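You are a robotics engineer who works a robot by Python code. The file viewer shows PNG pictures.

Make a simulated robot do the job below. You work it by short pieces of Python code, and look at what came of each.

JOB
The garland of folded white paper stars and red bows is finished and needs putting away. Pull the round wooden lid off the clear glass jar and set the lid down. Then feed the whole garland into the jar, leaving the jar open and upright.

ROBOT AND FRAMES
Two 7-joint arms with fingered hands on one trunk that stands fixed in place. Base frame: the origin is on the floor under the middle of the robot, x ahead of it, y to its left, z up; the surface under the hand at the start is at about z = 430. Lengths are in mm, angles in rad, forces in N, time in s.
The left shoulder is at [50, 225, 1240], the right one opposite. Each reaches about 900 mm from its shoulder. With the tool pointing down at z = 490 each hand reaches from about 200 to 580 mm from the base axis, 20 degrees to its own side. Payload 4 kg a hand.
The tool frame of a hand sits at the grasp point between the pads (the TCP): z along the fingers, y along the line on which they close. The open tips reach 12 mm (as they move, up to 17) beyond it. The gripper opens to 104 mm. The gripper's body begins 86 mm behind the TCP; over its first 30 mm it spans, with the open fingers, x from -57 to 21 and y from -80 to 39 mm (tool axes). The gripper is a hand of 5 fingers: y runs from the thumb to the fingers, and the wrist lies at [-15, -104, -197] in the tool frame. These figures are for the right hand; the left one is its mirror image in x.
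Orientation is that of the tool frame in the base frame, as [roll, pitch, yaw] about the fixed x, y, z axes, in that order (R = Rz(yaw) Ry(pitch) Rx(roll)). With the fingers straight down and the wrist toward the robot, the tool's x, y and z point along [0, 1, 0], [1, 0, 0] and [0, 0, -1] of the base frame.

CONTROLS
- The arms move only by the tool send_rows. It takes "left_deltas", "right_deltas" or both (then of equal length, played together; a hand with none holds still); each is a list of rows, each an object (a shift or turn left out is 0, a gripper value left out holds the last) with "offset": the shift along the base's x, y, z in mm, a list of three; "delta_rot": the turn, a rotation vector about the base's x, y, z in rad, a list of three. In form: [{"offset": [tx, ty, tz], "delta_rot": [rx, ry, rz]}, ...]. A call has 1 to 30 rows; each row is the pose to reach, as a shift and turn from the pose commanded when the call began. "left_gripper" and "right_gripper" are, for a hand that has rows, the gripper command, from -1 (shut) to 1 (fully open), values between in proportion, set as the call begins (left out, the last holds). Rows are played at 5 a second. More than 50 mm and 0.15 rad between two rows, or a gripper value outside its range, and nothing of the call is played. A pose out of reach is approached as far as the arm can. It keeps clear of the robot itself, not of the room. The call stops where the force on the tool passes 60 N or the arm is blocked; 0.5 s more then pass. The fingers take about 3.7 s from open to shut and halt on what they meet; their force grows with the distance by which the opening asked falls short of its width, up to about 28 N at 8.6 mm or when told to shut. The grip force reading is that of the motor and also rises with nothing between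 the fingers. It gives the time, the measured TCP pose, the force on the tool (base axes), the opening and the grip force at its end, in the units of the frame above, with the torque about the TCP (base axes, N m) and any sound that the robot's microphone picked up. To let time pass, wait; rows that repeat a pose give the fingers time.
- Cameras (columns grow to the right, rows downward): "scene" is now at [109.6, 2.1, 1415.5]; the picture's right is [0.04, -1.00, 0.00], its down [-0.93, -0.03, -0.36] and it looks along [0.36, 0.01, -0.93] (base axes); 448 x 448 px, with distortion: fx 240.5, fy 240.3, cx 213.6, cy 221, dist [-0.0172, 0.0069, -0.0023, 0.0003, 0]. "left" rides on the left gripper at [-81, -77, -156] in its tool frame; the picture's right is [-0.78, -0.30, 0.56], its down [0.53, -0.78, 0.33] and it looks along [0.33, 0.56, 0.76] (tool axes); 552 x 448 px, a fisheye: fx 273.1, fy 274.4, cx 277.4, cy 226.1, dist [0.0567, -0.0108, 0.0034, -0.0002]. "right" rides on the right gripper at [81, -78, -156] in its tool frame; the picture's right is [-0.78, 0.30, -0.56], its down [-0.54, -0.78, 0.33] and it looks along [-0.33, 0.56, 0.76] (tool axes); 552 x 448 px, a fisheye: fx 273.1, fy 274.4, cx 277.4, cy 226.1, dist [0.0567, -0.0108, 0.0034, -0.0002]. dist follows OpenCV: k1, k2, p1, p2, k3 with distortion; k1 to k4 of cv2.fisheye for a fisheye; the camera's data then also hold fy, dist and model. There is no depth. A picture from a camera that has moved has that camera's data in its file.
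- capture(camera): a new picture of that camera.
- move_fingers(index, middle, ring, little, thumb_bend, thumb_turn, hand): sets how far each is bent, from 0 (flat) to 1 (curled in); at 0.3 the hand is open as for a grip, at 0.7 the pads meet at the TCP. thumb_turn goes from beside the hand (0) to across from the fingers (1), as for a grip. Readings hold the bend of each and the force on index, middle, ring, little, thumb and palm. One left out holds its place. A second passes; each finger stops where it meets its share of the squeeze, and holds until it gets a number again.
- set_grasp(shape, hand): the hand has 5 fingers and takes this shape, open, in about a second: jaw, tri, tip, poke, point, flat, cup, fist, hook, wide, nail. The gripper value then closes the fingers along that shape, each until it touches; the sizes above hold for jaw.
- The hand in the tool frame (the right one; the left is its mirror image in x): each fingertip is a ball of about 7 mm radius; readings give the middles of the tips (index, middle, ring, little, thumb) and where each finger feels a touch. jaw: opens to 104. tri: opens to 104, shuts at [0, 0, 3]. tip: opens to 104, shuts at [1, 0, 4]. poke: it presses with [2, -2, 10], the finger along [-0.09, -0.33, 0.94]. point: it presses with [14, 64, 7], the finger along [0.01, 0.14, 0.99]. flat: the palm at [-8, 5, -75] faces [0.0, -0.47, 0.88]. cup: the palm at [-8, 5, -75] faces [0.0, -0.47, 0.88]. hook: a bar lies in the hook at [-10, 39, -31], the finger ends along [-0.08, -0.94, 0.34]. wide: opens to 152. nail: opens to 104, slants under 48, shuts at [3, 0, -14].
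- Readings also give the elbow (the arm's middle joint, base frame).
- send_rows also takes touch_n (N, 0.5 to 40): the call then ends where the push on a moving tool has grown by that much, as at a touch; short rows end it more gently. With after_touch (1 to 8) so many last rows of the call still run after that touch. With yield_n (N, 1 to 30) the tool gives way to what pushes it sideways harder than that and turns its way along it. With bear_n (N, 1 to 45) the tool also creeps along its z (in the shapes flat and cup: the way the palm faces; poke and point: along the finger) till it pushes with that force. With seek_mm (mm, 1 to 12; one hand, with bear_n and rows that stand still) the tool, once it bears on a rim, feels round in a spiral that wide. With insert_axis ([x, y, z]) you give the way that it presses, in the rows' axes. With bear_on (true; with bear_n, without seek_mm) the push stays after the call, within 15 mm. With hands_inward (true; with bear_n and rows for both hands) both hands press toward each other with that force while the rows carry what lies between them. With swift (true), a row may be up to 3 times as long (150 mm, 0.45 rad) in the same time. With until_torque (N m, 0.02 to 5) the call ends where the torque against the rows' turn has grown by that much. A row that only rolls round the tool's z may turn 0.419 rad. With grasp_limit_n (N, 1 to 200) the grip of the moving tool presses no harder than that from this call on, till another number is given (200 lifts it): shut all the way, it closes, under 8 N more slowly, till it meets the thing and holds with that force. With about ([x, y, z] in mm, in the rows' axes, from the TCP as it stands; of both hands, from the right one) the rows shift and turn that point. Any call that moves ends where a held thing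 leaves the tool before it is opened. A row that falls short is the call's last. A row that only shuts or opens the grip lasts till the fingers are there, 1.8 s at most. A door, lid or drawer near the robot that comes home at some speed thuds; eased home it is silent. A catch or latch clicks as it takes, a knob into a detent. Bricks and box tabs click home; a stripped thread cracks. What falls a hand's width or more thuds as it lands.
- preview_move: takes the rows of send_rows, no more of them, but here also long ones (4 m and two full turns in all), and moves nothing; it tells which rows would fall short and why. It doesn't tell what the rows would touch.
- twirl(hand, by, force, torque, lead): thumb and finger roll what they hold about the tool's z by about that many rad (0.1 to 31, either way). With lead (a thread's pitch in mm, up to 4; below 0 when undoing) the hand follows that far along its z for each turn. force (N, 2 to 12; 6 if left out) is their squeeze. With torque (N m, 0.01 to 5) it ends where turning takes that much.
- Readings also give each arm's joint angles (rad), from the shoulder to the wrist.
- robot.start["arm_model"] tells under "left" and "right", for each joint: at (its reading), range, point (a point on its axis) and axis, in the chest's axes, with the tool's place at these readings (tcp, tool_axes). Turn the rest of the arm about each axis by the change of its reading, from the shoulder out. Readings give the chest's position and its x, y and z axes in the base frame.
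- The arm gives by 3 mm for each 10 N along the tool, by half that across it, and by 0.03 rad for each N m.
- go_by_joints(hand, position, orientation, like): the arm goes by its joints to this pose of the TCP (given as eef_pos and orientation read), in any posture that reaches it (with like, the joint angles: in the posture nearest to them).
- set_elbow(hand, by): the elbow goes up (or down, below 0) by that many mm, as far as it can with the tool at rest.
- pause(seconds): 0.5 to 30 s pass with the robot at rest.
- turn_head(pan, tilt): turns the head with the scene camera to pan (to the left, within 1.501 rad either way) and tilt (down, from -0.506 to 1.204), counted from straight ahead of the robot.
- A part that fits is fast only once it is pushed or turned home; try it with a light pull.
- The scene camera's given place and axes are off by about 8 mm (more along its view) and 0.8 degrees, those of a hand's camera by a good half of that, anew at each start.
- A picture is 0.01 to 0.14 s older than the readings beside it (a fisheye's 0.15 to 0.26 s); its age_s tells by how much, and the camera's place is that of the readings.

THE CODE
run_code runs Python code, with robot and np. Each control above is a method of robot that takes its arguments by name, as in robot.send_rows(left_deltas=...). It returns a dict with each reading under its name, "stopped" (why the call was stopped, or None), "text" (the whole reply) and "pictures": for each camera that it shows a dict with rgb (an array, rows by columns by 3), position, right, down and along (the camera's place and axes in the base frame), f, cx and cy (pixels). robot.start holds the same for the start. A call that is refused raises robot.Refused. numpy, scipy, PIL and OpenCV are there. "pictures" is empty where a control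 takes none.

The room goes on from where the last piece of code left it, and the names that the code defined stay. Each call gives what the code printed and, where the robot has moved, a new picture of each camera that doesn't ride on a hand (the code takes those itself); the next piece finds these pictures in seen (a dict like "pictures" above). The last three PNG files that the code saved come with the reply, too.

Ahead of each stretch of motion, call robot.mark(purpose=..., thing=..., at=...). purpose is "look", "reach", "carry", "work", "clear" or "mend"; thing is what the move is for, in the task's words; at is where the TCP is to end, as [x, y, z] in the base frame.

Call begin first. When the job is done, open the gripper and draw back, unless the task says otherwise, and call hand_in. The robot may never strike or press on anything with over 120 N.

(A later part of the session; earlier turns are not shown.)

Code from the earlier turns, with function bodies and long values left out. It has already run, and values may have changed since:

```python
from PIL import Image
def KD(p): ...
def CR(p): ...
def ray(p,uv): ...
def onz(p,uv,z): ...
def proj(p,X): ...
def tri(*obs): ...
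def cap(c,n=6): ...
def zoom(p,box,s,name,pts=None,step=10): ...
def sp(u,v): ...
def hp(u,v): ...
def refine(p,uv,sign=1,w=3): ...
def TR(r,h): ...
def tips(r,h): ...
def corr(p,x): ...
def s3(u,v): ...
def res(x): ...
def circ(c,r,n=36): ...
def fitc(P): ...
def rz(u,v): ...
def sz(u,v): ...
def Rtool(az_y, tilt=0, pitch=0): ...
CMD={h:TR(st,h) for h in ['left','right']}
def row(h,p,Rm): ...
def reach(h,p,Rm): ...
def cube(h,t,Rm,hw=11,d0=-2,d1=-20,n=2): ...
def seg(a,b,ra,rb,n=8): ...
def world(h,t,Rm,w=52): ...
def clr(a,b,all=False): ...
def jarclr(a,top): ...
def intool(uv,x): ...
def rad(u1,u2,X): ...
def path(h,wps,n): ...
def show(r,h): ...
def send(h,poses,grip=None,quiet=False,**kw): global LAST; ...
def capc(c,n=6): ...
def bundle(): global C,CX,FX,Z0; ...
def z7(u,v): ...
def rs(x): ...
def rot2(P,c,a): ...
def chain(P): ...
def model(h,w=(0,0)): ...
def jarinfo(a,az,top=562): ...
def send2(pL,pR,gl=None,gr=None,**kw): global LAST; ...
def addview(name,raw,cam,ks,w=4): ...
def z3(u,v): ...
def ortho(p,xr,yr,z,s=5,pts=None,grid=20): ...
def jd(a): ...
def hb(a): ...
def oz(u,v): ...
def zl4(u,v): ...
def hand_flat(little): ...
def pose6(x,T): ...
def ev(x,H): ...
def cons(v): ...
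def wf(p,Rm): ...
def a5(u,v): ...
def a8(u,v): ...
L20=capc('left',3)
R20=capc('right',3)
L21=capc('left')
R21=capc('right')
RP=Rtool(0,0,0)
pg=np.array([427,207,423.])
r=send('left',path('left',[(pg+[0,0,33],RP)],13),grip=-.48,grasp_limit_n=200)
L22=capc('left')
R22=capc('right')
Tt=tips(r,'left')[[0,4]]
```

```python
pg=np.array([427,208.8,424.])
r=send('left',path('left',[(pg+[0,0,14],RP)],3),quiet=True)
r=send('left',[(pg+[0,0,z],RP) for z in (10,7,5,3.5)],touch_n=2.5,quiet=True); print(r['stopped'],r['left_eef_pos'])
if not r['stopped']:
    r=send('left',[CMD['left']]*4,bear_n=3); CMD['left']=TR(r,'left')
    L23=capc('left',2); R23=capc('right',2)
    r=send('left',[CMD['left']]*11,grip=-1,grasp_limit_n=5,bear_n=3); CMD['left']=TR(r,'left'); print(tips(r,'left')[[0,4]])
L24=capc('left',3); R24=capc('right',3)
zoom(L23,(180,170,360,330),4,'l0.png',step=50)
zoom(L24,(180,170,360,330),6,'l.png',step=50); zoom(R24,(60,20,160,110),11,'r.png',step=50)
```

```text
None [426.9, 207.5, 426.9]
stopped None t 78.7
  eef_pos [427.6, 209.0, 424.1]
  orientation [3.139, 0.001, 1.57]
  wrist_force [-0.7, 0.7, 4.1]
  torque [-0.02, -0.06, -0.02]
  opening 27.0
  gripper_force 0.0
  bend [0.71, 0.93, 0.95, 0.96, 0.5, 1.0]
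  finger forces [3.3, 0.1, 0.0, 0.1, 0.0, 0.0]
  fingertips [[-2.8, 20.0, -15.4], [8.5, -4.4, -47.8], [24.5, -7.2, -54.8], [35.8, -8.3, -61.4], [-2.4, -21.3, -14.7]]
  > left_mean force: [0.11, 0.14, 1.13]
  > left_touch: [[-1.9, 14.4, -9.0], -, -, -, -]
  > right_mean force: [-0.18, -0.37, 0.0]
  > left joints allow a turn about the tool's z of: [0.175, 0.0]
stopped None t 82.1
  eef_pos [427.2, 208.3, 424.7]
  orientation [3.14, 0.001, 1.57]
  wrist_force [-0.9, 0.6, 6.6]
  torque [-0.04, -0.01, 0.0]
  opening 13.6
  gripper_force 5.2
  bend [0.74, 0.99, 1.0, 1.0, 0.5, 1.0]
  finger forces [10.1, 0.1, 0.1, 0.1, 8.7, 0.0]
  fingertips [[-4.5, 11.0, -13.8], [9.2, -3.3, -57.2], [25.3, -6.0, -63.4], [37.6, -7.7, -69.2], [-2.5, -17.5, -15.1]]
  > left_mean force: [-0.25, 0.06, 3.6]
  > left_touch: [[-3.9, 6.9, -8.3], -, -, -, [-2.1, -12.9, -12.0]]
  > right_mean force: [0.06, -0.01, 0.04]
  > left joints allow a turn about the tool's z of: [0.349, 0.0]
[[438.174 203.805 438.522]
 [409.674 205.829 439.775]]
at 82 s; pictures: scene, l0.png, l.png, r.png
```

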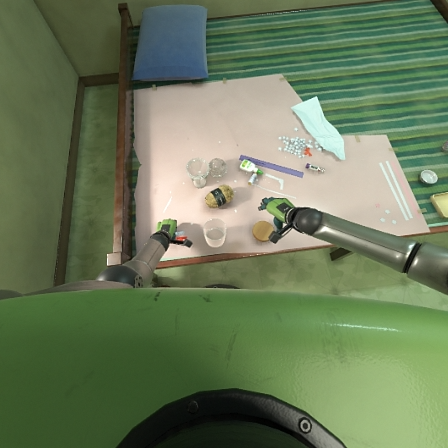

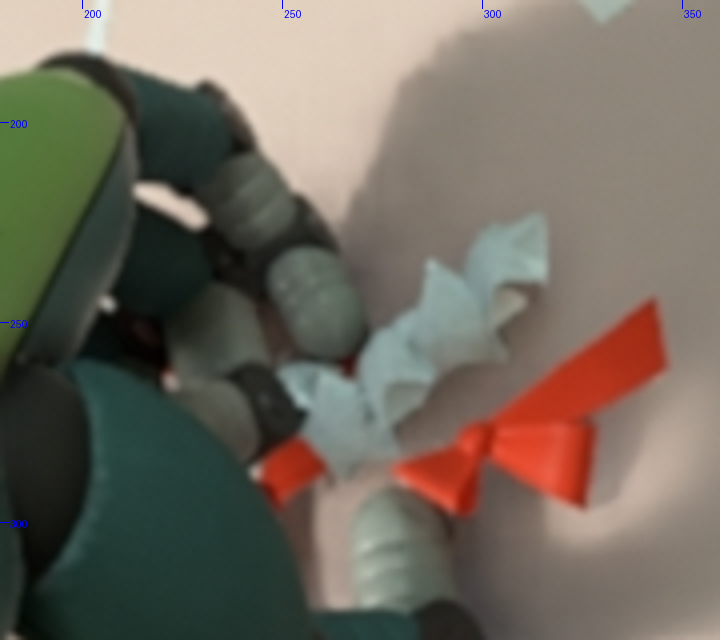

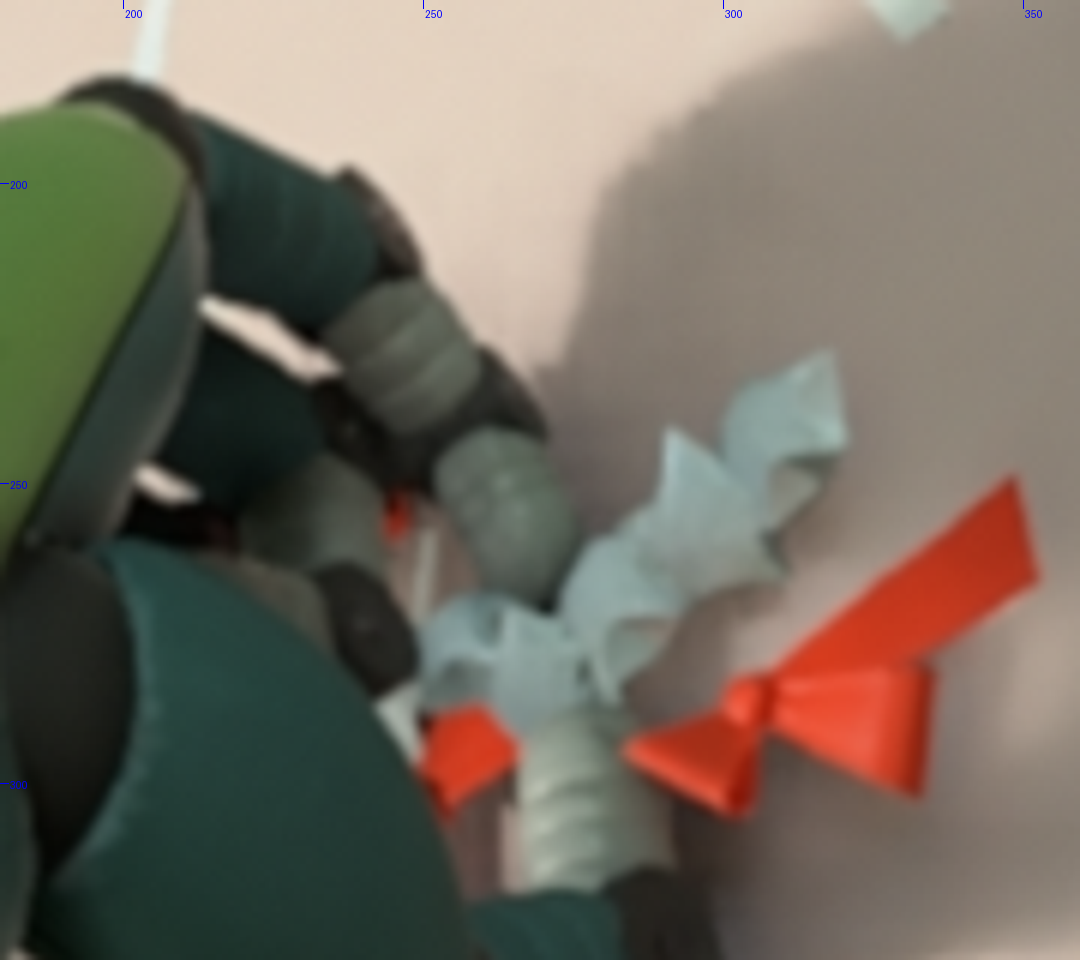

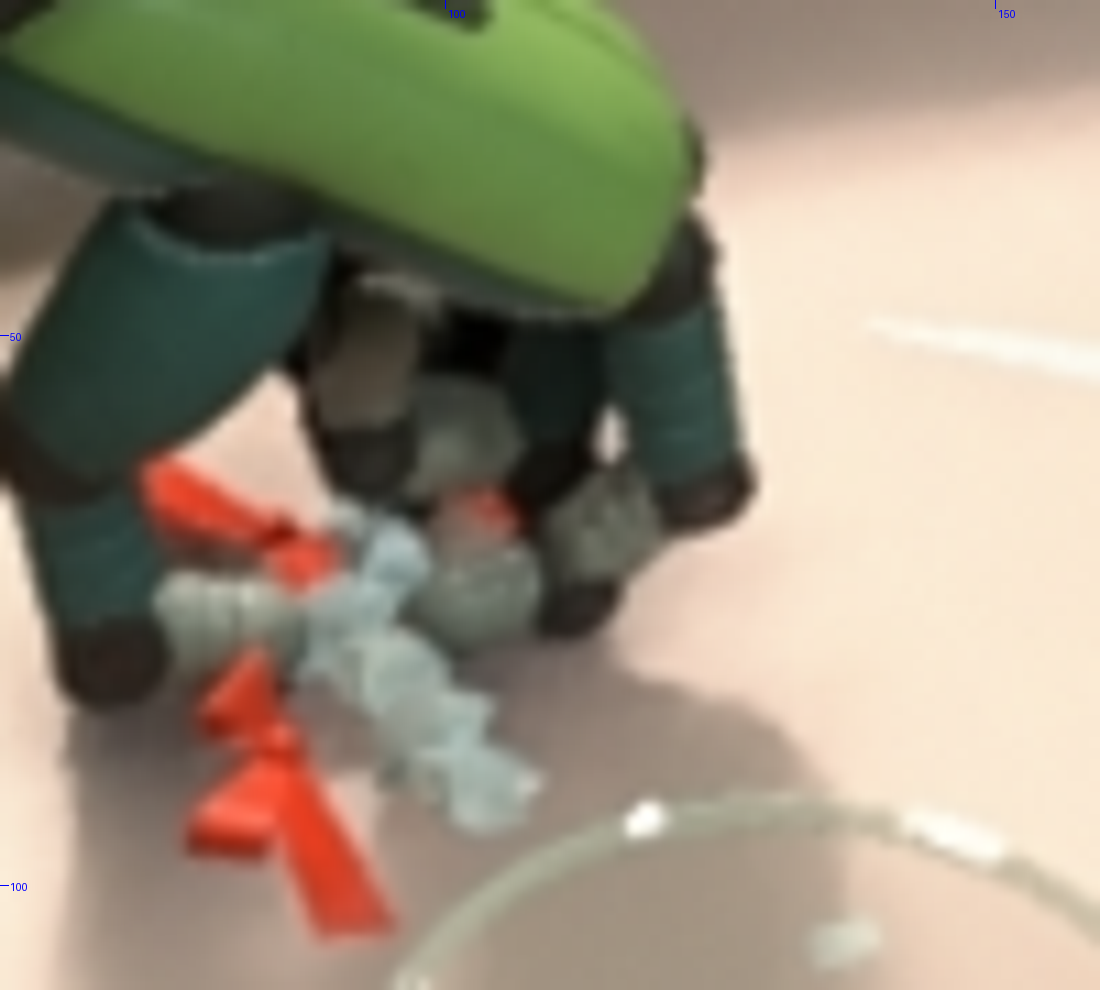

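```python
p0=CMD['left'][0].copy()
r=send('left',[(p0+[0,0,z],RP) for z in (3,9,17,25,32)])
L25=capc('left',2); R25=capc('right',2)
zoom(L25,(180,170,360,330),6,'l.png',step=50); zoom(R25,(60,10,160,100),11,'r.png',step=50)
```

```text
stopped None t 83.6
  eef_pos [425.8, 208.8, 456.4]
  orientation [3.141, -0.002, 1.573]
  wrist_force [-0.2, 0.2, -0.5]
  torque [0.02, -0.03, 0.04]
  opening 12.8
  gripper_force 5.3
  bend [0.74, 0.99, 1.0, 1.0, 0.5, 1.0]
  finger forces [7.2, 0.1, 0.0, 0.0, 5.6, 0.0]
  fingertips [[-3.3, 12.4, -13.0], [9.2, -3.3, -57.2], [25.1, -4.6, -63.6], [36.4, -6.2, -69.1], [-2.7, -17.0, -15.4]]
  > left_touch: [[-3.5, 7.1, -7.1], -, -, -, [-1.1, -11.4, -10.7]]
  > left joints allow a turn about the tool's z of: [1.047, -1.222]
at 84 s; pictures: scene, l.png, r.png
```

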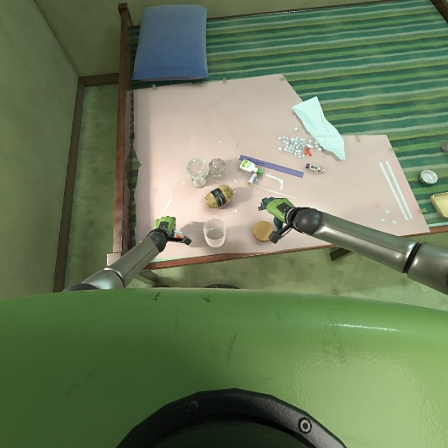

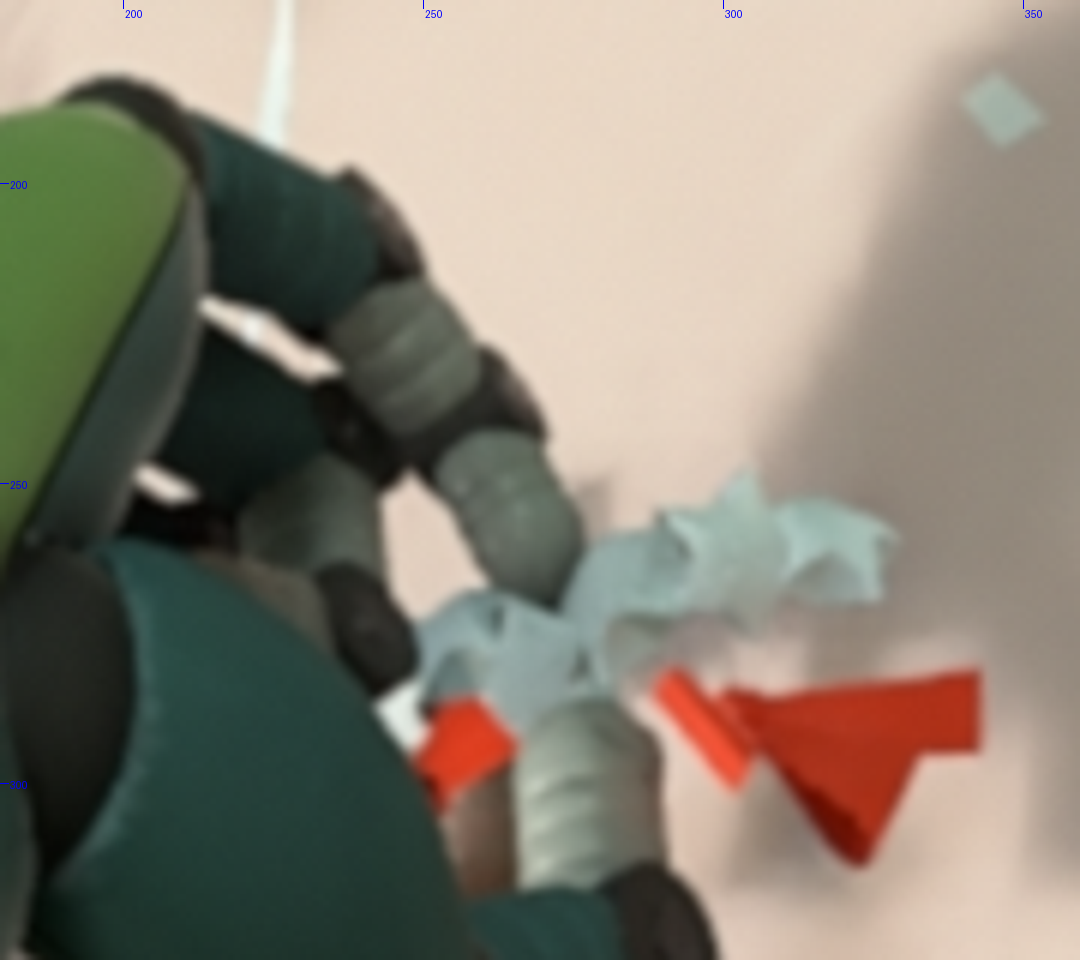

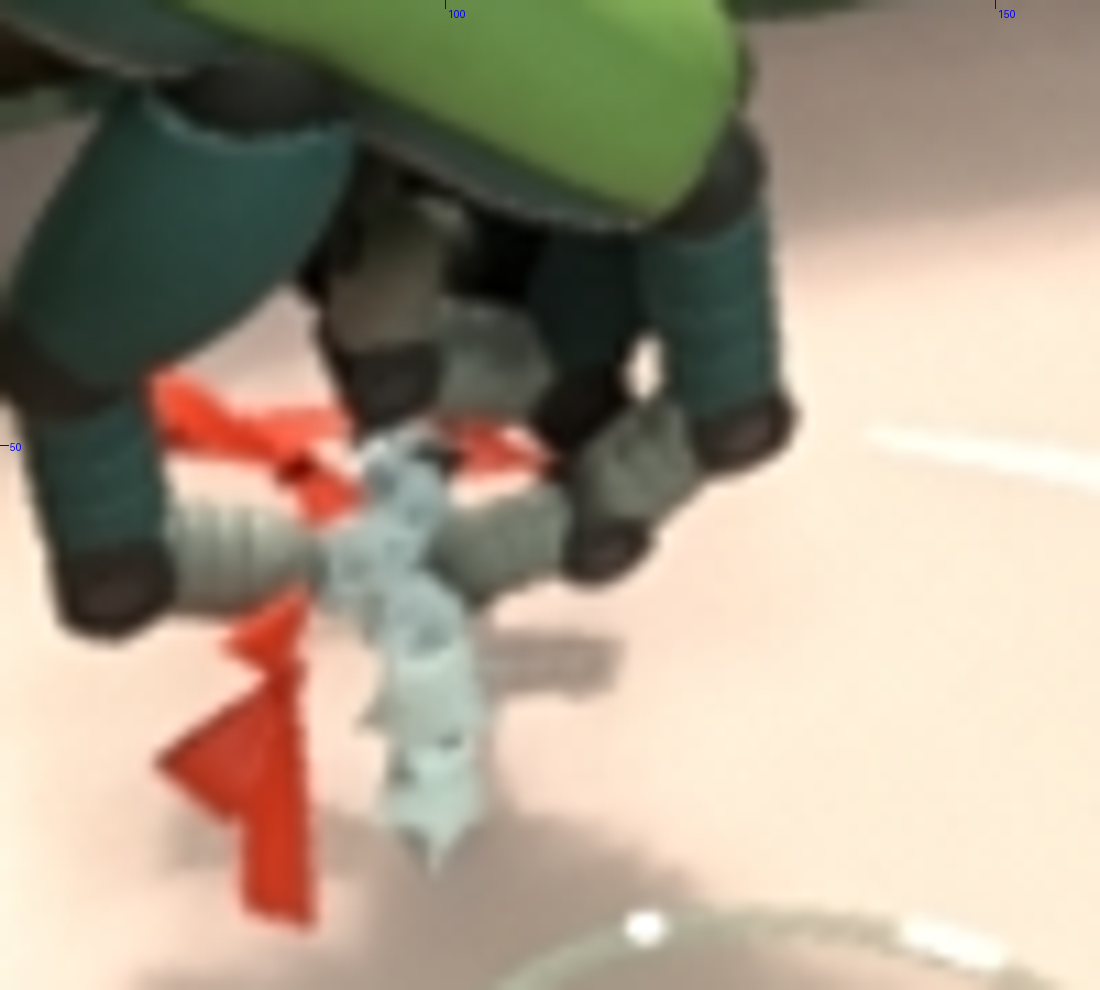

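```python
RJ=Rtool(15,-10,0); pin=np.array([-2.5,-2.5,-12.])
pj=np.array([420,26,640.])-RJ@pin
pth=path('left',[((428,204,520),RP),((432,170,600),Rtool(5,-3)),((428,105,626),Rtool(11,-8)),(pj,RJ)],17)
pv=robot.preview_move(left_deltas=[row('left',*q) for q in pth])['text']; print(pv)
b=world('right',*TR(r,'right')); print(min(clr(world('left',*q),b) for q in pth),clr(world('left',pj-[0,0,90],RJ),b),clr(world('left',pj-[0,0,40],RJ),b))
robot.mark(purpose='carry',thing='garland',at=(pj-[0,0,90]).tolist())
r=send('left',pth)
L26=capc('left',1); R26=capc('right',1); S26=capc('scene',1)
JC=np.r_[circ([416,32,534],42.5)]
zoom(L26,(180,170,420,390),4,'l.png',JC,step=50); zoom(R26,(40,0,220,210),5,'r.png',JC,step=50); zoom(S26,(170,180,260,270),10,'s.png',JC,step=50)
```

```text
every row is in reach
left fingertips at the last pose, as now bent (base frame): [[434.0, 28.0, 641.0], [414.0, 44.0, 682.0], [408.0, 60.0, 686.0], [403.0, 72.0, 689.0], [405.0, 22.0, 643.0]]
Traceback (most recent call last):
  File "code46", line 6, in <module>
    b=world('right',*TR(r,'right')); print(min(clr(world('left',*q),b) for q in pth),clr(world('left',pj-[0,0,90],RJ),b),clr(world('left',pj-[0,0,40],RJ),b))
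  File "code9", line 16, in world
    A,N=model(h,w); A=A.copy(); A[:,:3]=t+A[:,:3]@Rm.T; return A,N
        ~~~~~^^^^^
  File "code16", line 7, in model
    af,at=np.radians(w)
    ^^^^^
TypeError: cannot unpack non-iterable numpy.float64 object
at 84 s; pictures: scene
```

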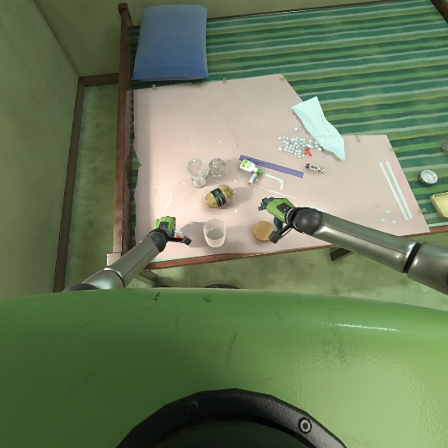

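```python
b=world('right',*TR(r,'right'),(0,0)); cl=[clr(world('left',*q,(0,0)),b) for q in pth+[(pj-[0,0,40],RJ),(pj-[0,0,90],RJ)]]; print(np.round(cl))
if min(cl)>20:
    robot.mark(purpose='carry',thing='garland',at=(pj-[0,0,90]).tolist())
    r=send('left',pth)
L26=capc('left',1); R26=capc('right',1); S26=capc('scene',1)
JC=np.r_[circ([416,32,534],42.5)]
zoom(L26,(180,170,420,390),4,'l.png',JC,step=50); zoom(R26,(40,0,220,210),5,'r.png',JC,step=50); zoom(S26,(170,180,260,270),10,'s.png',JC,step=50)
```

```text
[262. 258. 250. 242. 234. 224. 212. 201. 190. 174. 156. 139. 122. 106.
  93.  82.  75.  67.  82.]
stopped None t 87.5
  eef_pos [420.9, 27.4, 628.4]
  orientation [-3.14, 0.174, 1.835]
  wrist_force [0.7, -0.6, 0.5]
  torque [0.0, 0.04, 0.0]
  opening 12.9
  gripper_force 4.8
  bend [0.74, 0.99, 1.0, 1.0, 0.5, 1.0]
  finger forces [8.5, 0.1, 0.1, 0.0, 6.2, 0.1]
  fingertips [[-3.3, 12.4, -13.0], [9.2, -3.3, -57.2], [25.1, -4.6, -63.6], [36.4, -6.2, -69.1], [-2.7, -17.0, -15.4]]
  > left_touch: [[-2.7, 7.0, -7.5], -, -, -, [-1.2, -11.6, -11.2]]
  > left joints allow a turn about the tool's z of: [6.283, -0.524]
at 88 s; pictures: scene, l.png, r.png, s.png
```

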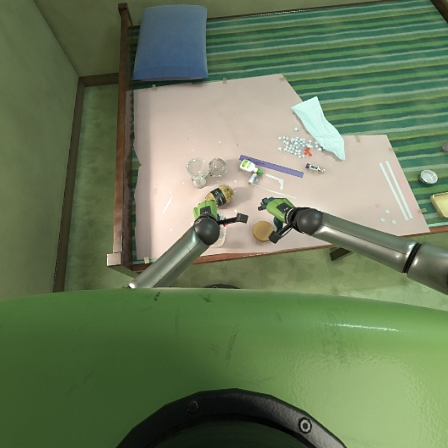

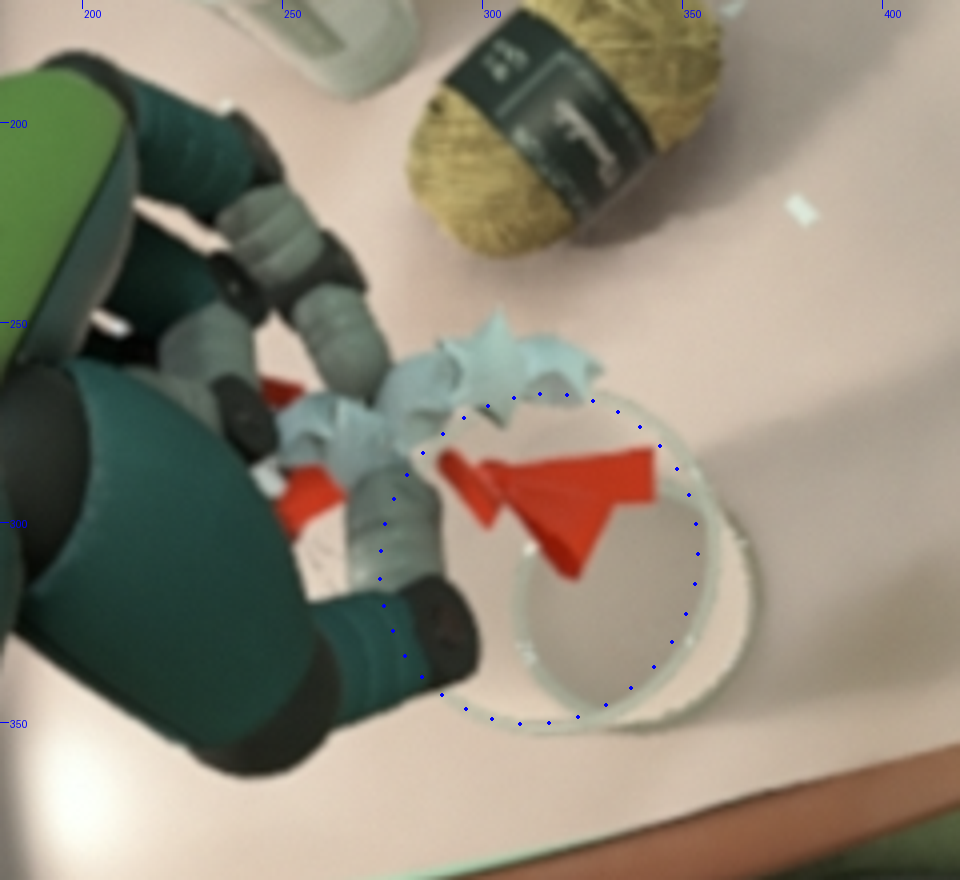

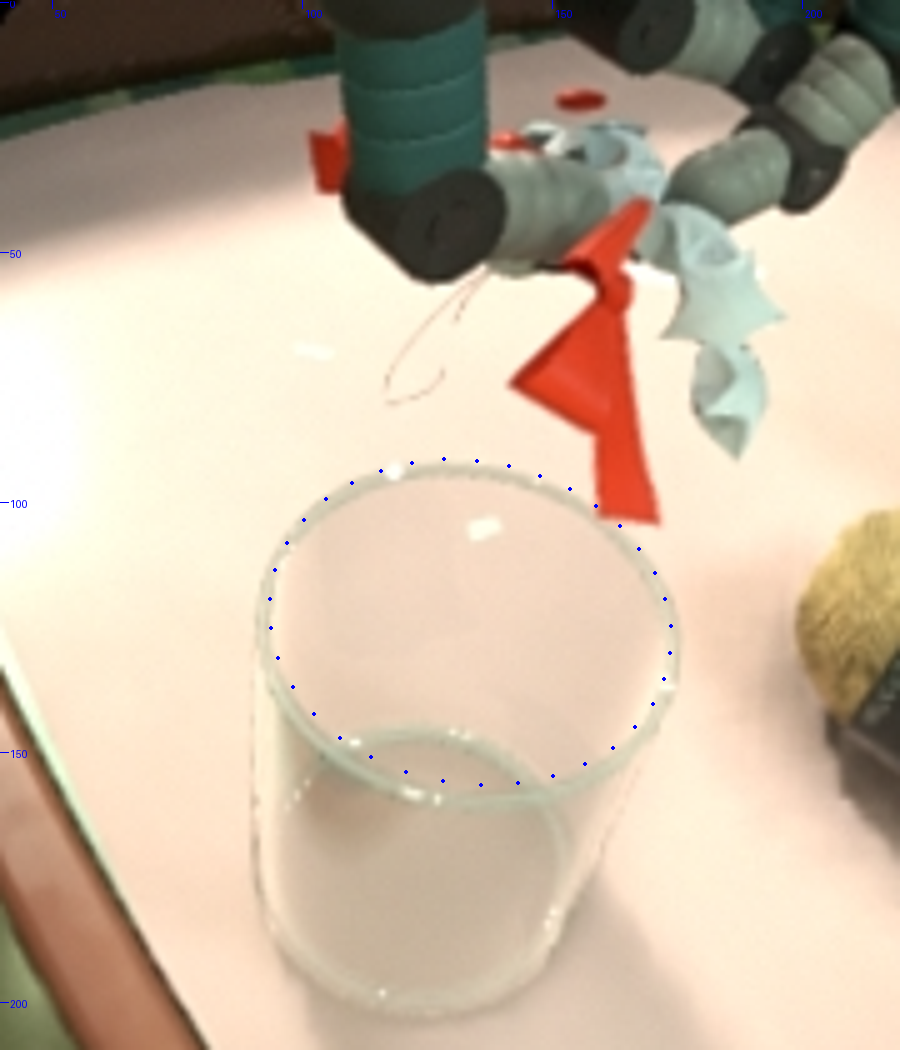

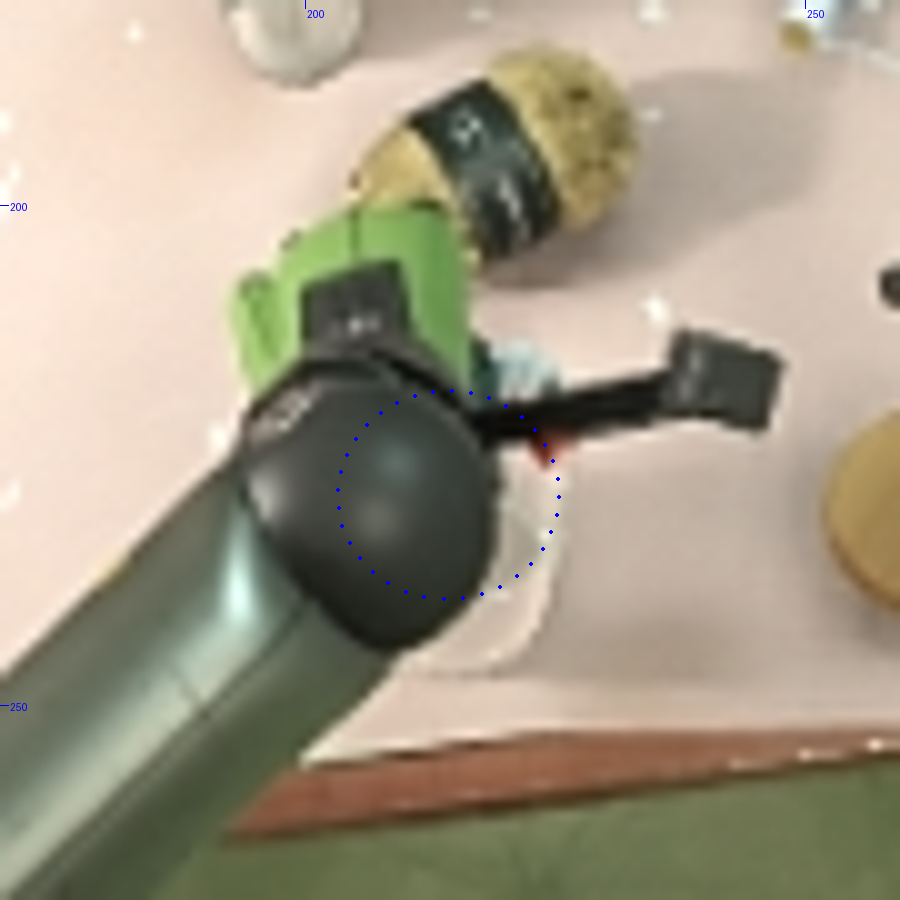

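```python
def l4_(u,v): return (180+u/4-.5,170+v/4-.5)
def r5_(u,v): return (40+u/5-.5,v/5-.5)
r26=r; t26,Rm26=TR(r,'left')
for n,a,b_ in [('A',(560,365),(730,390)),('B',(495,368),(720,305)),('C',(420,400),(688,240)),('E',(310,430),(620,160)),('F',(262,478),(550,138)),('tail3',(652,475),(630,520)),('wing3',(574,578),(510,383)),('sw3',(445,452),(645,200)),('itip',(357,370),(700,190)),('tIP',(445,630),(460,230))]:
    X,e_=tri((L26,l4_(*a)),(R26,r5_(*b_))); print(n,X,((X-t26)@Rm26).round(),e_)
print(tips(r,'left')[[0,4]])
for z in (620,610,600,590,580,570): print(z,onz(R26,r5_(515,262),z).round(),onz(R26,r5_(400,395),z).round(),onz(L26,l4_(322,570),z).round())
rr=[r5_(*a) for a in [(265,620),(300,530),(394,472),(500,475),(600,520),(665,600),(668,690),(610,770),(520,802),(414,793),(320,745),(272,680)]]
rl=[l4_(*a) for a in [(600,395),(660,430),(700,485),(713,560),(690,642),(630,705),(550,727),(470,712)]]
for z in (530,534,538): print(z,fitc(onz(R26,rr,z)),fitc(onz(L26,rl,z)))
L27=capc('left',4); R27=capc('right',4)
zoom(L27,(210,230,350,350),8,'l.png',step=50); zoom(R27,(80,0,220,120),8,'r.png',step=50)
```

```text
A [426.3  -4.8 630.1] [-32.  -3.   4.] [1.2, 1.2]
B [424.7   3.8 639.5] [-25.  -3.  -7.] [1.1, 1.1]
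C [422.1  15.9 642.2] [-14.  -2. -12.] [0.1, 0.1]
E [420.9  38.1 640.1] [  8.   3. -13.] [0.8, 0.8]
F [415.5  51.3 634.7] [ 23.   1. -10.] [1.1, 1.1]
tail3 [408.6 -15.4 616. ] [-35. -23.  19.] [0.4, 0.4]
wing3 [389.6  -4.2 635.7] [-23. -38.  -3.] [0.7, 0.7]
sw3 [407.2   7.1 656.8] [-21. -19. -25.] [0.5, 0.5]
itip [429.2  27.  642.8] [ -5.   8. -14.] [0.4, 0.4]
tIP [383.4  11.7 649.8] [ -9. -40. -20.] [0.4, 0.4]
[[433.152  29.675 641.756]
 [404.511  22.978 644.062]]
620 [408.  38. 620.] [381.  12. 620.] [401.  47. 620.]
610 [414.  50. 610.] [385.  22. 610.] [404.  52. 610.]
600 [421.  61. 600.] [390.  31. 600.] [406.  57. 600.]
590 [427.  73. 590.] [394.  41. 590.] [408.  63. 590.]
580 [433.  84. 580.] [399.  51. 580.] [410.  68. 580.]
570 [440.  96. 570.] [403.  60. 570.] [413.  73. 570.]
530 (array([416.1,  31.5]), np.float64(44.0)) (array([416.2,  30.4]), np.float64(44.2))
534 (array([414.4,  28.7]), np.float64(43.3)) (array([415.4,  29.2]), np.float64(43.5))
538 (array([412.6,  26. ]), np.float64(42.5)) (array([414.6,  28.1]), np.float64(42.9))
at 88 s; pictures: l.png, r.png
```

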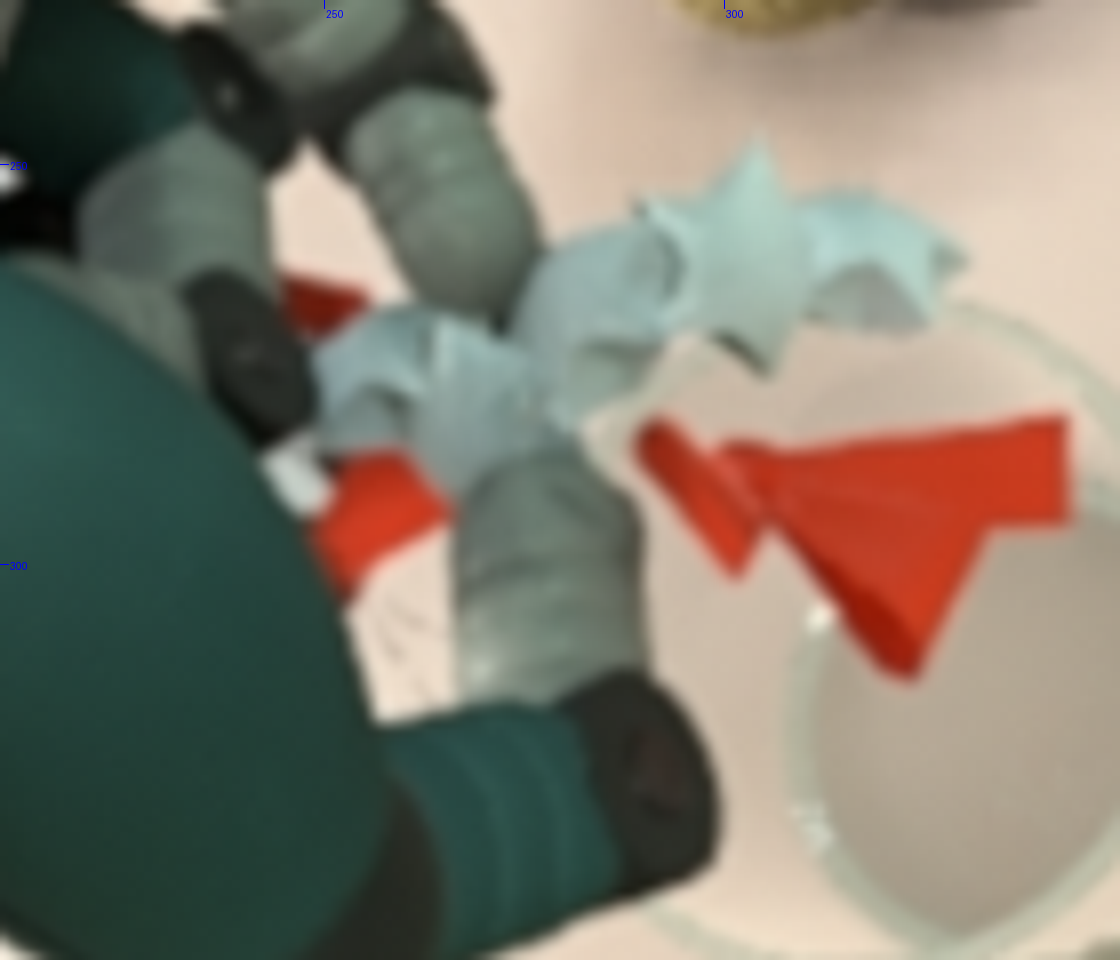

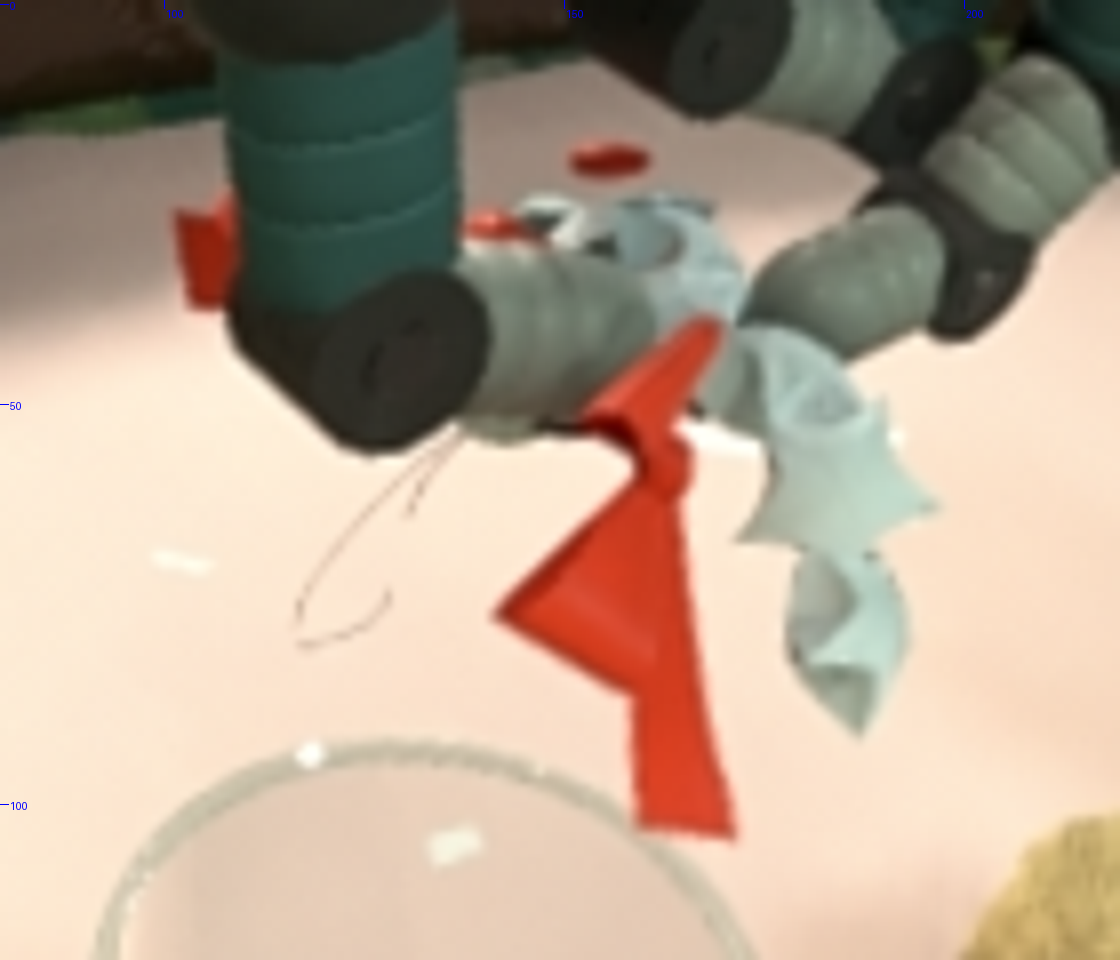

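```python
JJ=np.array([415,29.5]); Rz=Rtool(12)
def jp(z,tilt,dx,dy=6):
    Rm=Rtool(12,tilt); return np.r_[JJ,z]+Rz[:,0]*dx+Rz[:,1]*dy-Rm@pin,Rm
w=[jp(600,-9,-8),jp(572,-3,-9),jp(558,8,-8)]
wend=jp(546,14,-8)
pth=path('left',w,13)
cl=[clr(world('left',*q,(0,0)),b) for q in pth+[wend]]; print(np.round(cl))
pv=robot.preview_move(left_deltas=[row('left',*q) for q in pth+[wend]])['text']; print(pv)
if min(cl)>20 and pv.startswith('every'):
    robot.mark(purpose='carry',thing='garland',at=wend[0].tolist())
    r=send('left',pth)
L28=capc('left',3); R28=capc('right',3); S28=capc('scene',3)
zoom(L28,(180,170,420,390),4,'l.png',step=50); zoom(R28,(70,50,210,210),6,'r.png',step=50); zoom(S28,(170,180,260,270),10,'s.png',step=50)
```

```text
[73. 70. 67. 65. 63. 61. 62. 64. 66. 65. 61. 59. 57. 44.]
every row is in reach
left fingertips at the last pose, as now bent (base frame): [[436.0, 24.0, 546.0], [421.0, 23.0, 592.0], [417.0, 36.0, 603.0], [413.0, 46.0, 611.0], [408.0, 19.0, 549.0]]
stopped None t 90.4
  eef_pos [423.5, 26.9, 544.8]
  orientation [3.139, -0.138, 1.78]
  wrist_force [0.5, -1.6, 0.8]
  torque [0.0, -0.04, 0.03]
  opening 14.7
  gripper_force 2.9
  bend [0.74, 0.97, 0.99, 1.0, 0.5, 1.0]
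  finger forces [11.5, 0.0, 0.0, 0.0, 4.3, 0.0]
  fingertips [[-3.5, 10.9, -13.6], [9.3, -2.7, -53.2], [24.9, -5.4, -62.5], [36.3, -6.8, -66.2], [-2.9, -19.8, -13.6]]
  > left_touch: [[-1.4, 4.9, -8.6], -, -, -, [-0.9, -13.8, -9.5]]
  > left joints allow a turn about the tool's z of: [1.396, -0.175]
at 90 s; pictures: scene, l.png, r.png, s.png
```

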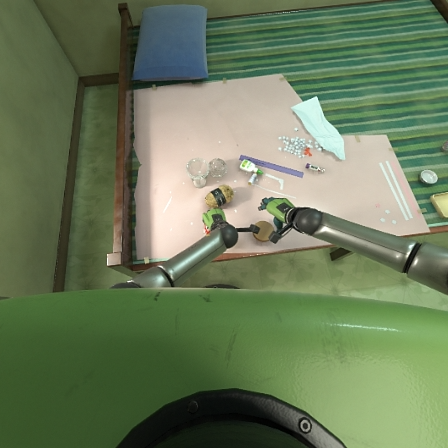

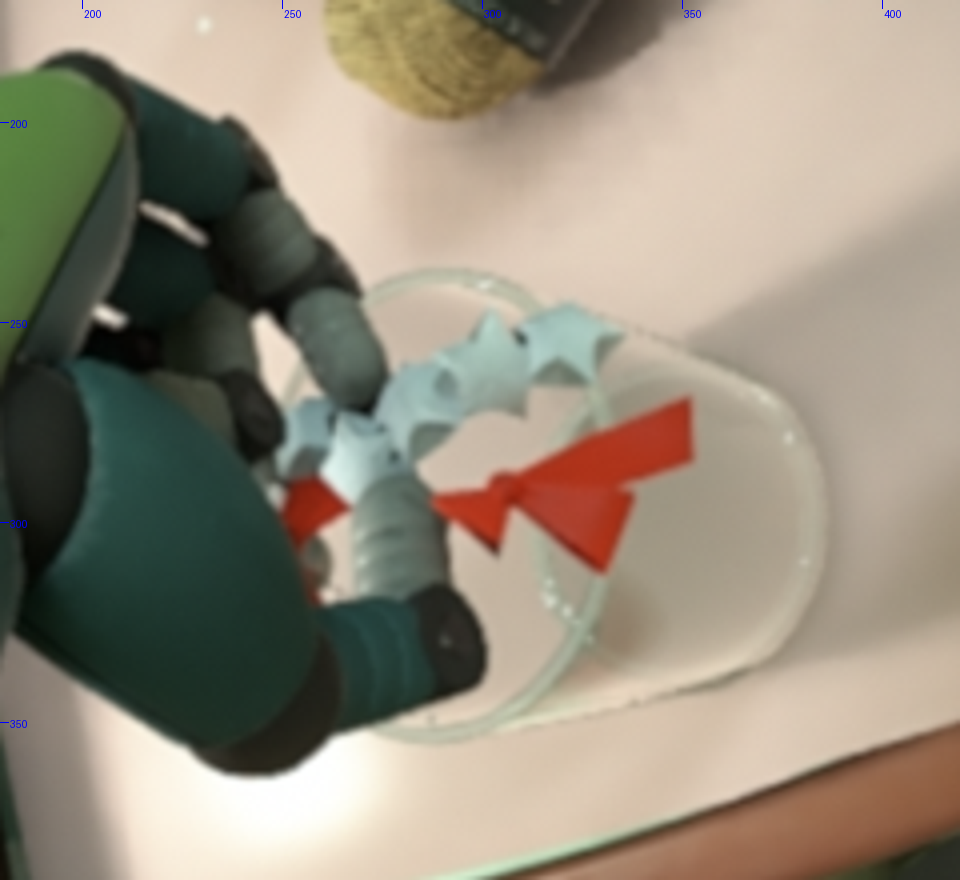

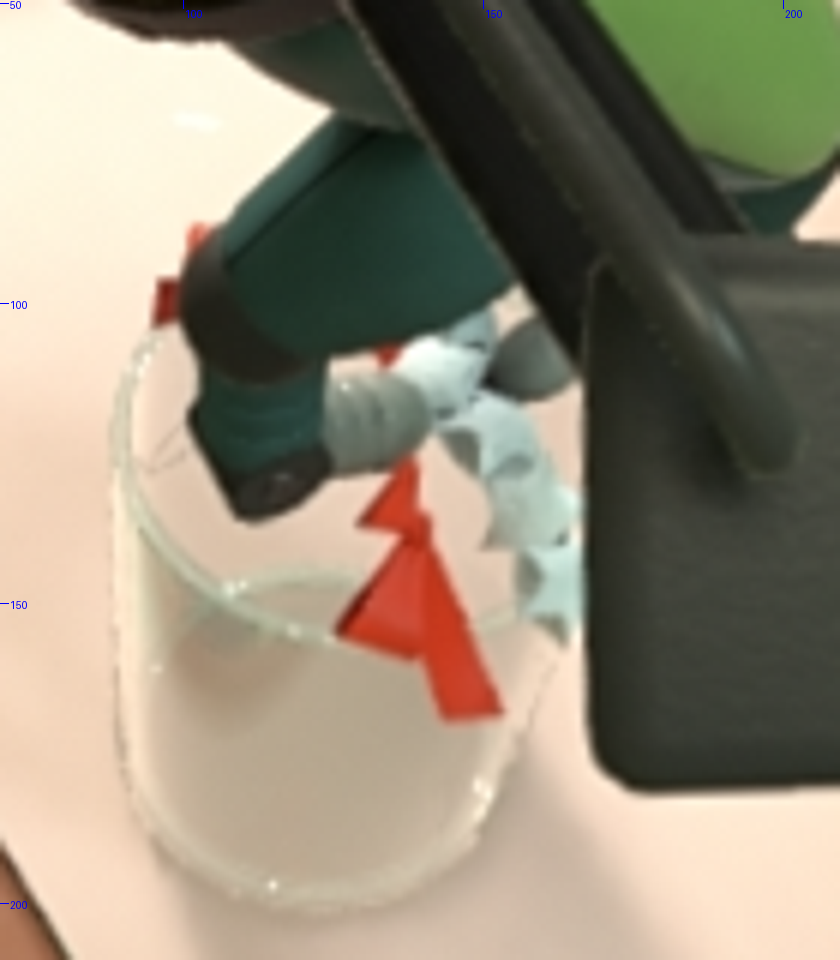

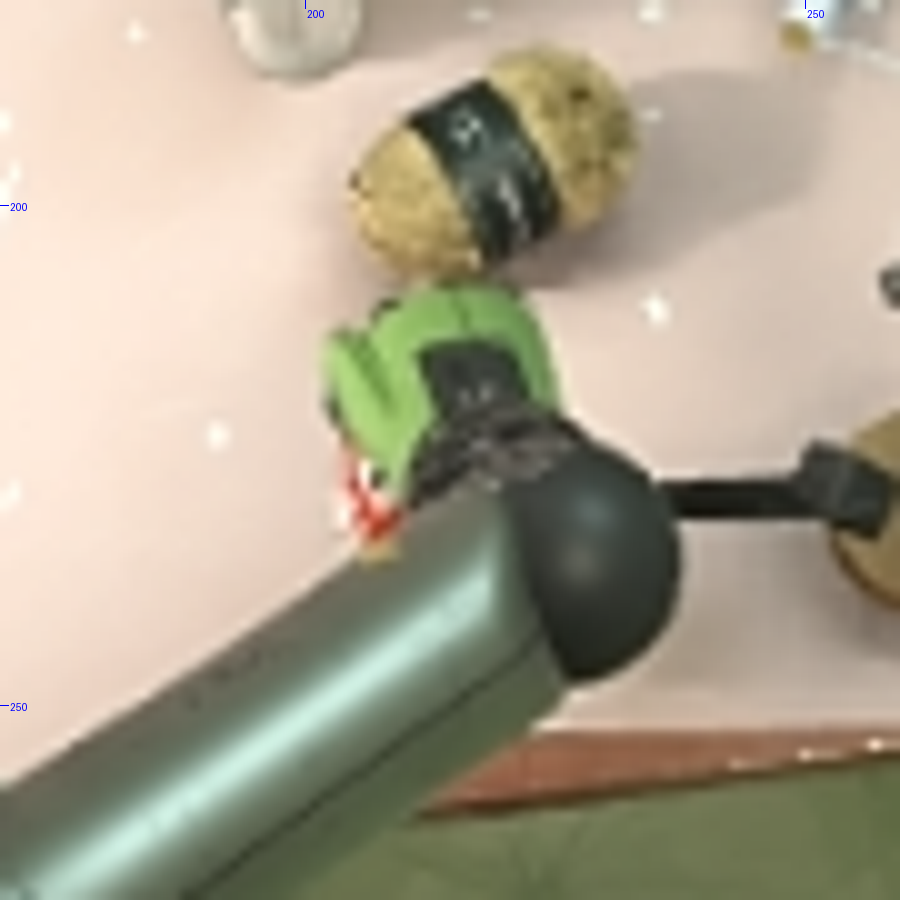

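```python
def r6_(u,v): return (70+u/6-.5,50+v/6-.5)
t28,Rm28=TR(r,'left')
for n,a,b_ in [('A',(570,342),(560,590)),('B',(487,368),(525,500)),('C',(420,405),(485,440)),('D',(362,460),(440,372)),('tail3a',(690,398),(503,713)),('tail3b',(693,460),(443,720)),('wing3a',(603,573),(337,630)),('wing3b',(633,495),(415,660)),('knot3',(505,487),(418,528)),('sw3',(432,497),(412,455)),('tIP',(445,640),(280,490))]:
    X,e_=tri((L28,l4_(*a)),(R28,r6_(*b_))); print(n,X,((X-t28)@Rm28).round(),round(np.linalg.norm(X[:2]-JJ),1),e_)
rr=[r6_(*a) for a in [(150,350),(122,410),(130,490),(175,560),(230,603),(295,630),(480,620)]]
rl=[l4_(*a) for a in [(380,288),(430,274),(487,285),(598,410),(600,590),(565,660),(500,725),(440,738),(385,730),(300,380)]]
for z in (530,534,538): print(z,fitc(onz(R28,rr,z)),fitc(onz(L28,rl,z)))
print(fitc(onz(R28,[r6_(*a) for a in [(125,770),(170,850),(240,895),(330,910),(420,885),(480,830)]],431)),fitc(onz(R26,[r5_(*a) for a in [(258,900),(290,965),(350,1005),(430,1018),(510,990),(560,935)]],431)))
def s10(u,v): return (170+u/10-.5,180+v/10-.5)
print(tri((S28,s10(375,530)),(R28,r6_(165,300))),tri((S28,s10(355,500)),(R28,r6_(198,232))),tri((S28,s10(375,530)),(R28,r6_(198,232))))
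print(tri((S28,s10(368,470)),(L28,l4_(265,490))))
for z in (540,530,520,510): print(z,onz(L28,l4_(318,565),z).round(),onz(S28,[s10(345,445),s10(355,500),s10(375,530)],z).round().tolist())
zoom(S28,(195,210,225,245),28,'s.png',circ([*JJ,533],43.3,72),step=50)
zoom(L28,(230,240,380,370),8,'l.png',step=50)
```

```text
A [427.  -11.7 544.3] [-38.  -5.  -5.] 42.9 [0.7, 0.7]
B [430.    7.8 541.3] [-20.   2.   1.] 26.4 [0.2, 0.2]
C [424.   15.6 550.9] [-10.  -2.  -8.] 16.6 [1.0, 1.0]
D [414.7  20.5 563.5] [ -2. -10. -19.] 9.0 [0.0, 0.0]
tail3a [417.5 -20.2 523. ] [-47. -16.  15.] 49.8 [0.4, 0.4]
tail3b [406.8 -18.5 524. ] [-43. -26.  15.] 48.7 [0.5, 0.5]
wing3a [390.   -7.6 543.2] [-27. -40.  -2.] 44.7 [0.3, 0.3]
wing3b [400.9 -14.2 539.8] [-36. -31.  -0.] 45.9 [0.6, 0.6]
knot3 [405.5   0.8 552.7] [-20. -23. -11.] 30.2 [0.5, 0.5]
sw3 [404.3   5.8 565. ] [-14. -23. -22.] 26.0 [0.5, 0.5]
tIP [382.3   3.5 569. ] [-11. -45. -26.] 41.8 [1.3, 1.3]
530 (array([412.6,  35.3]), np.float64(41.8)) (array([414.8,  38.1]), np.float64(44.7))
534 (array([410.9,  32.5]), np.float64(41.1)) (array([413.6,  34.9]), np.float64(43.6))
538 (array([409.3,  29.7]), np.float64(40.4)) (array([412.4,  31.7]), np.float64(42.5))
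(array([414.2,  32.1]), np.float64(43.8)) (array([413.2,  28.8]), np.float64(43.0))
(array([388. ,  58. , 550.9]), [6.2, 6.2]) (array([396.4,  65.9, 557.1]), [7.3, 7.3]) (array([388.1,  57.4, 564.4]), [1.9, 1.9])
(array([421.6,  62.6, 545.4]), [1.0, 1.0])
540 [406.  56. 540.] [[432.0, 72.0, 540.0], [410.0, 67.0, 540.0], [398.0, 59.0, 540.0]]
530 [409.  66. 530.] [[436.0, 73.0, 530.0], [414.0, 68.0, 530.0], [402.0, 60.0, 530.0]]
520 [411.  76. 520.] [[440.0, 74.0, 520.0], [417.0, 69.0, 520.0], [405.0, 60.0, 520.0]]
510 [414.  85. 510.] [[444.0, 75.0, 510.0], [421.0, 70.0, 510.0], [408.0, 61.0, 510.0]]
at 90 s; pictures: s.png, l.png
```

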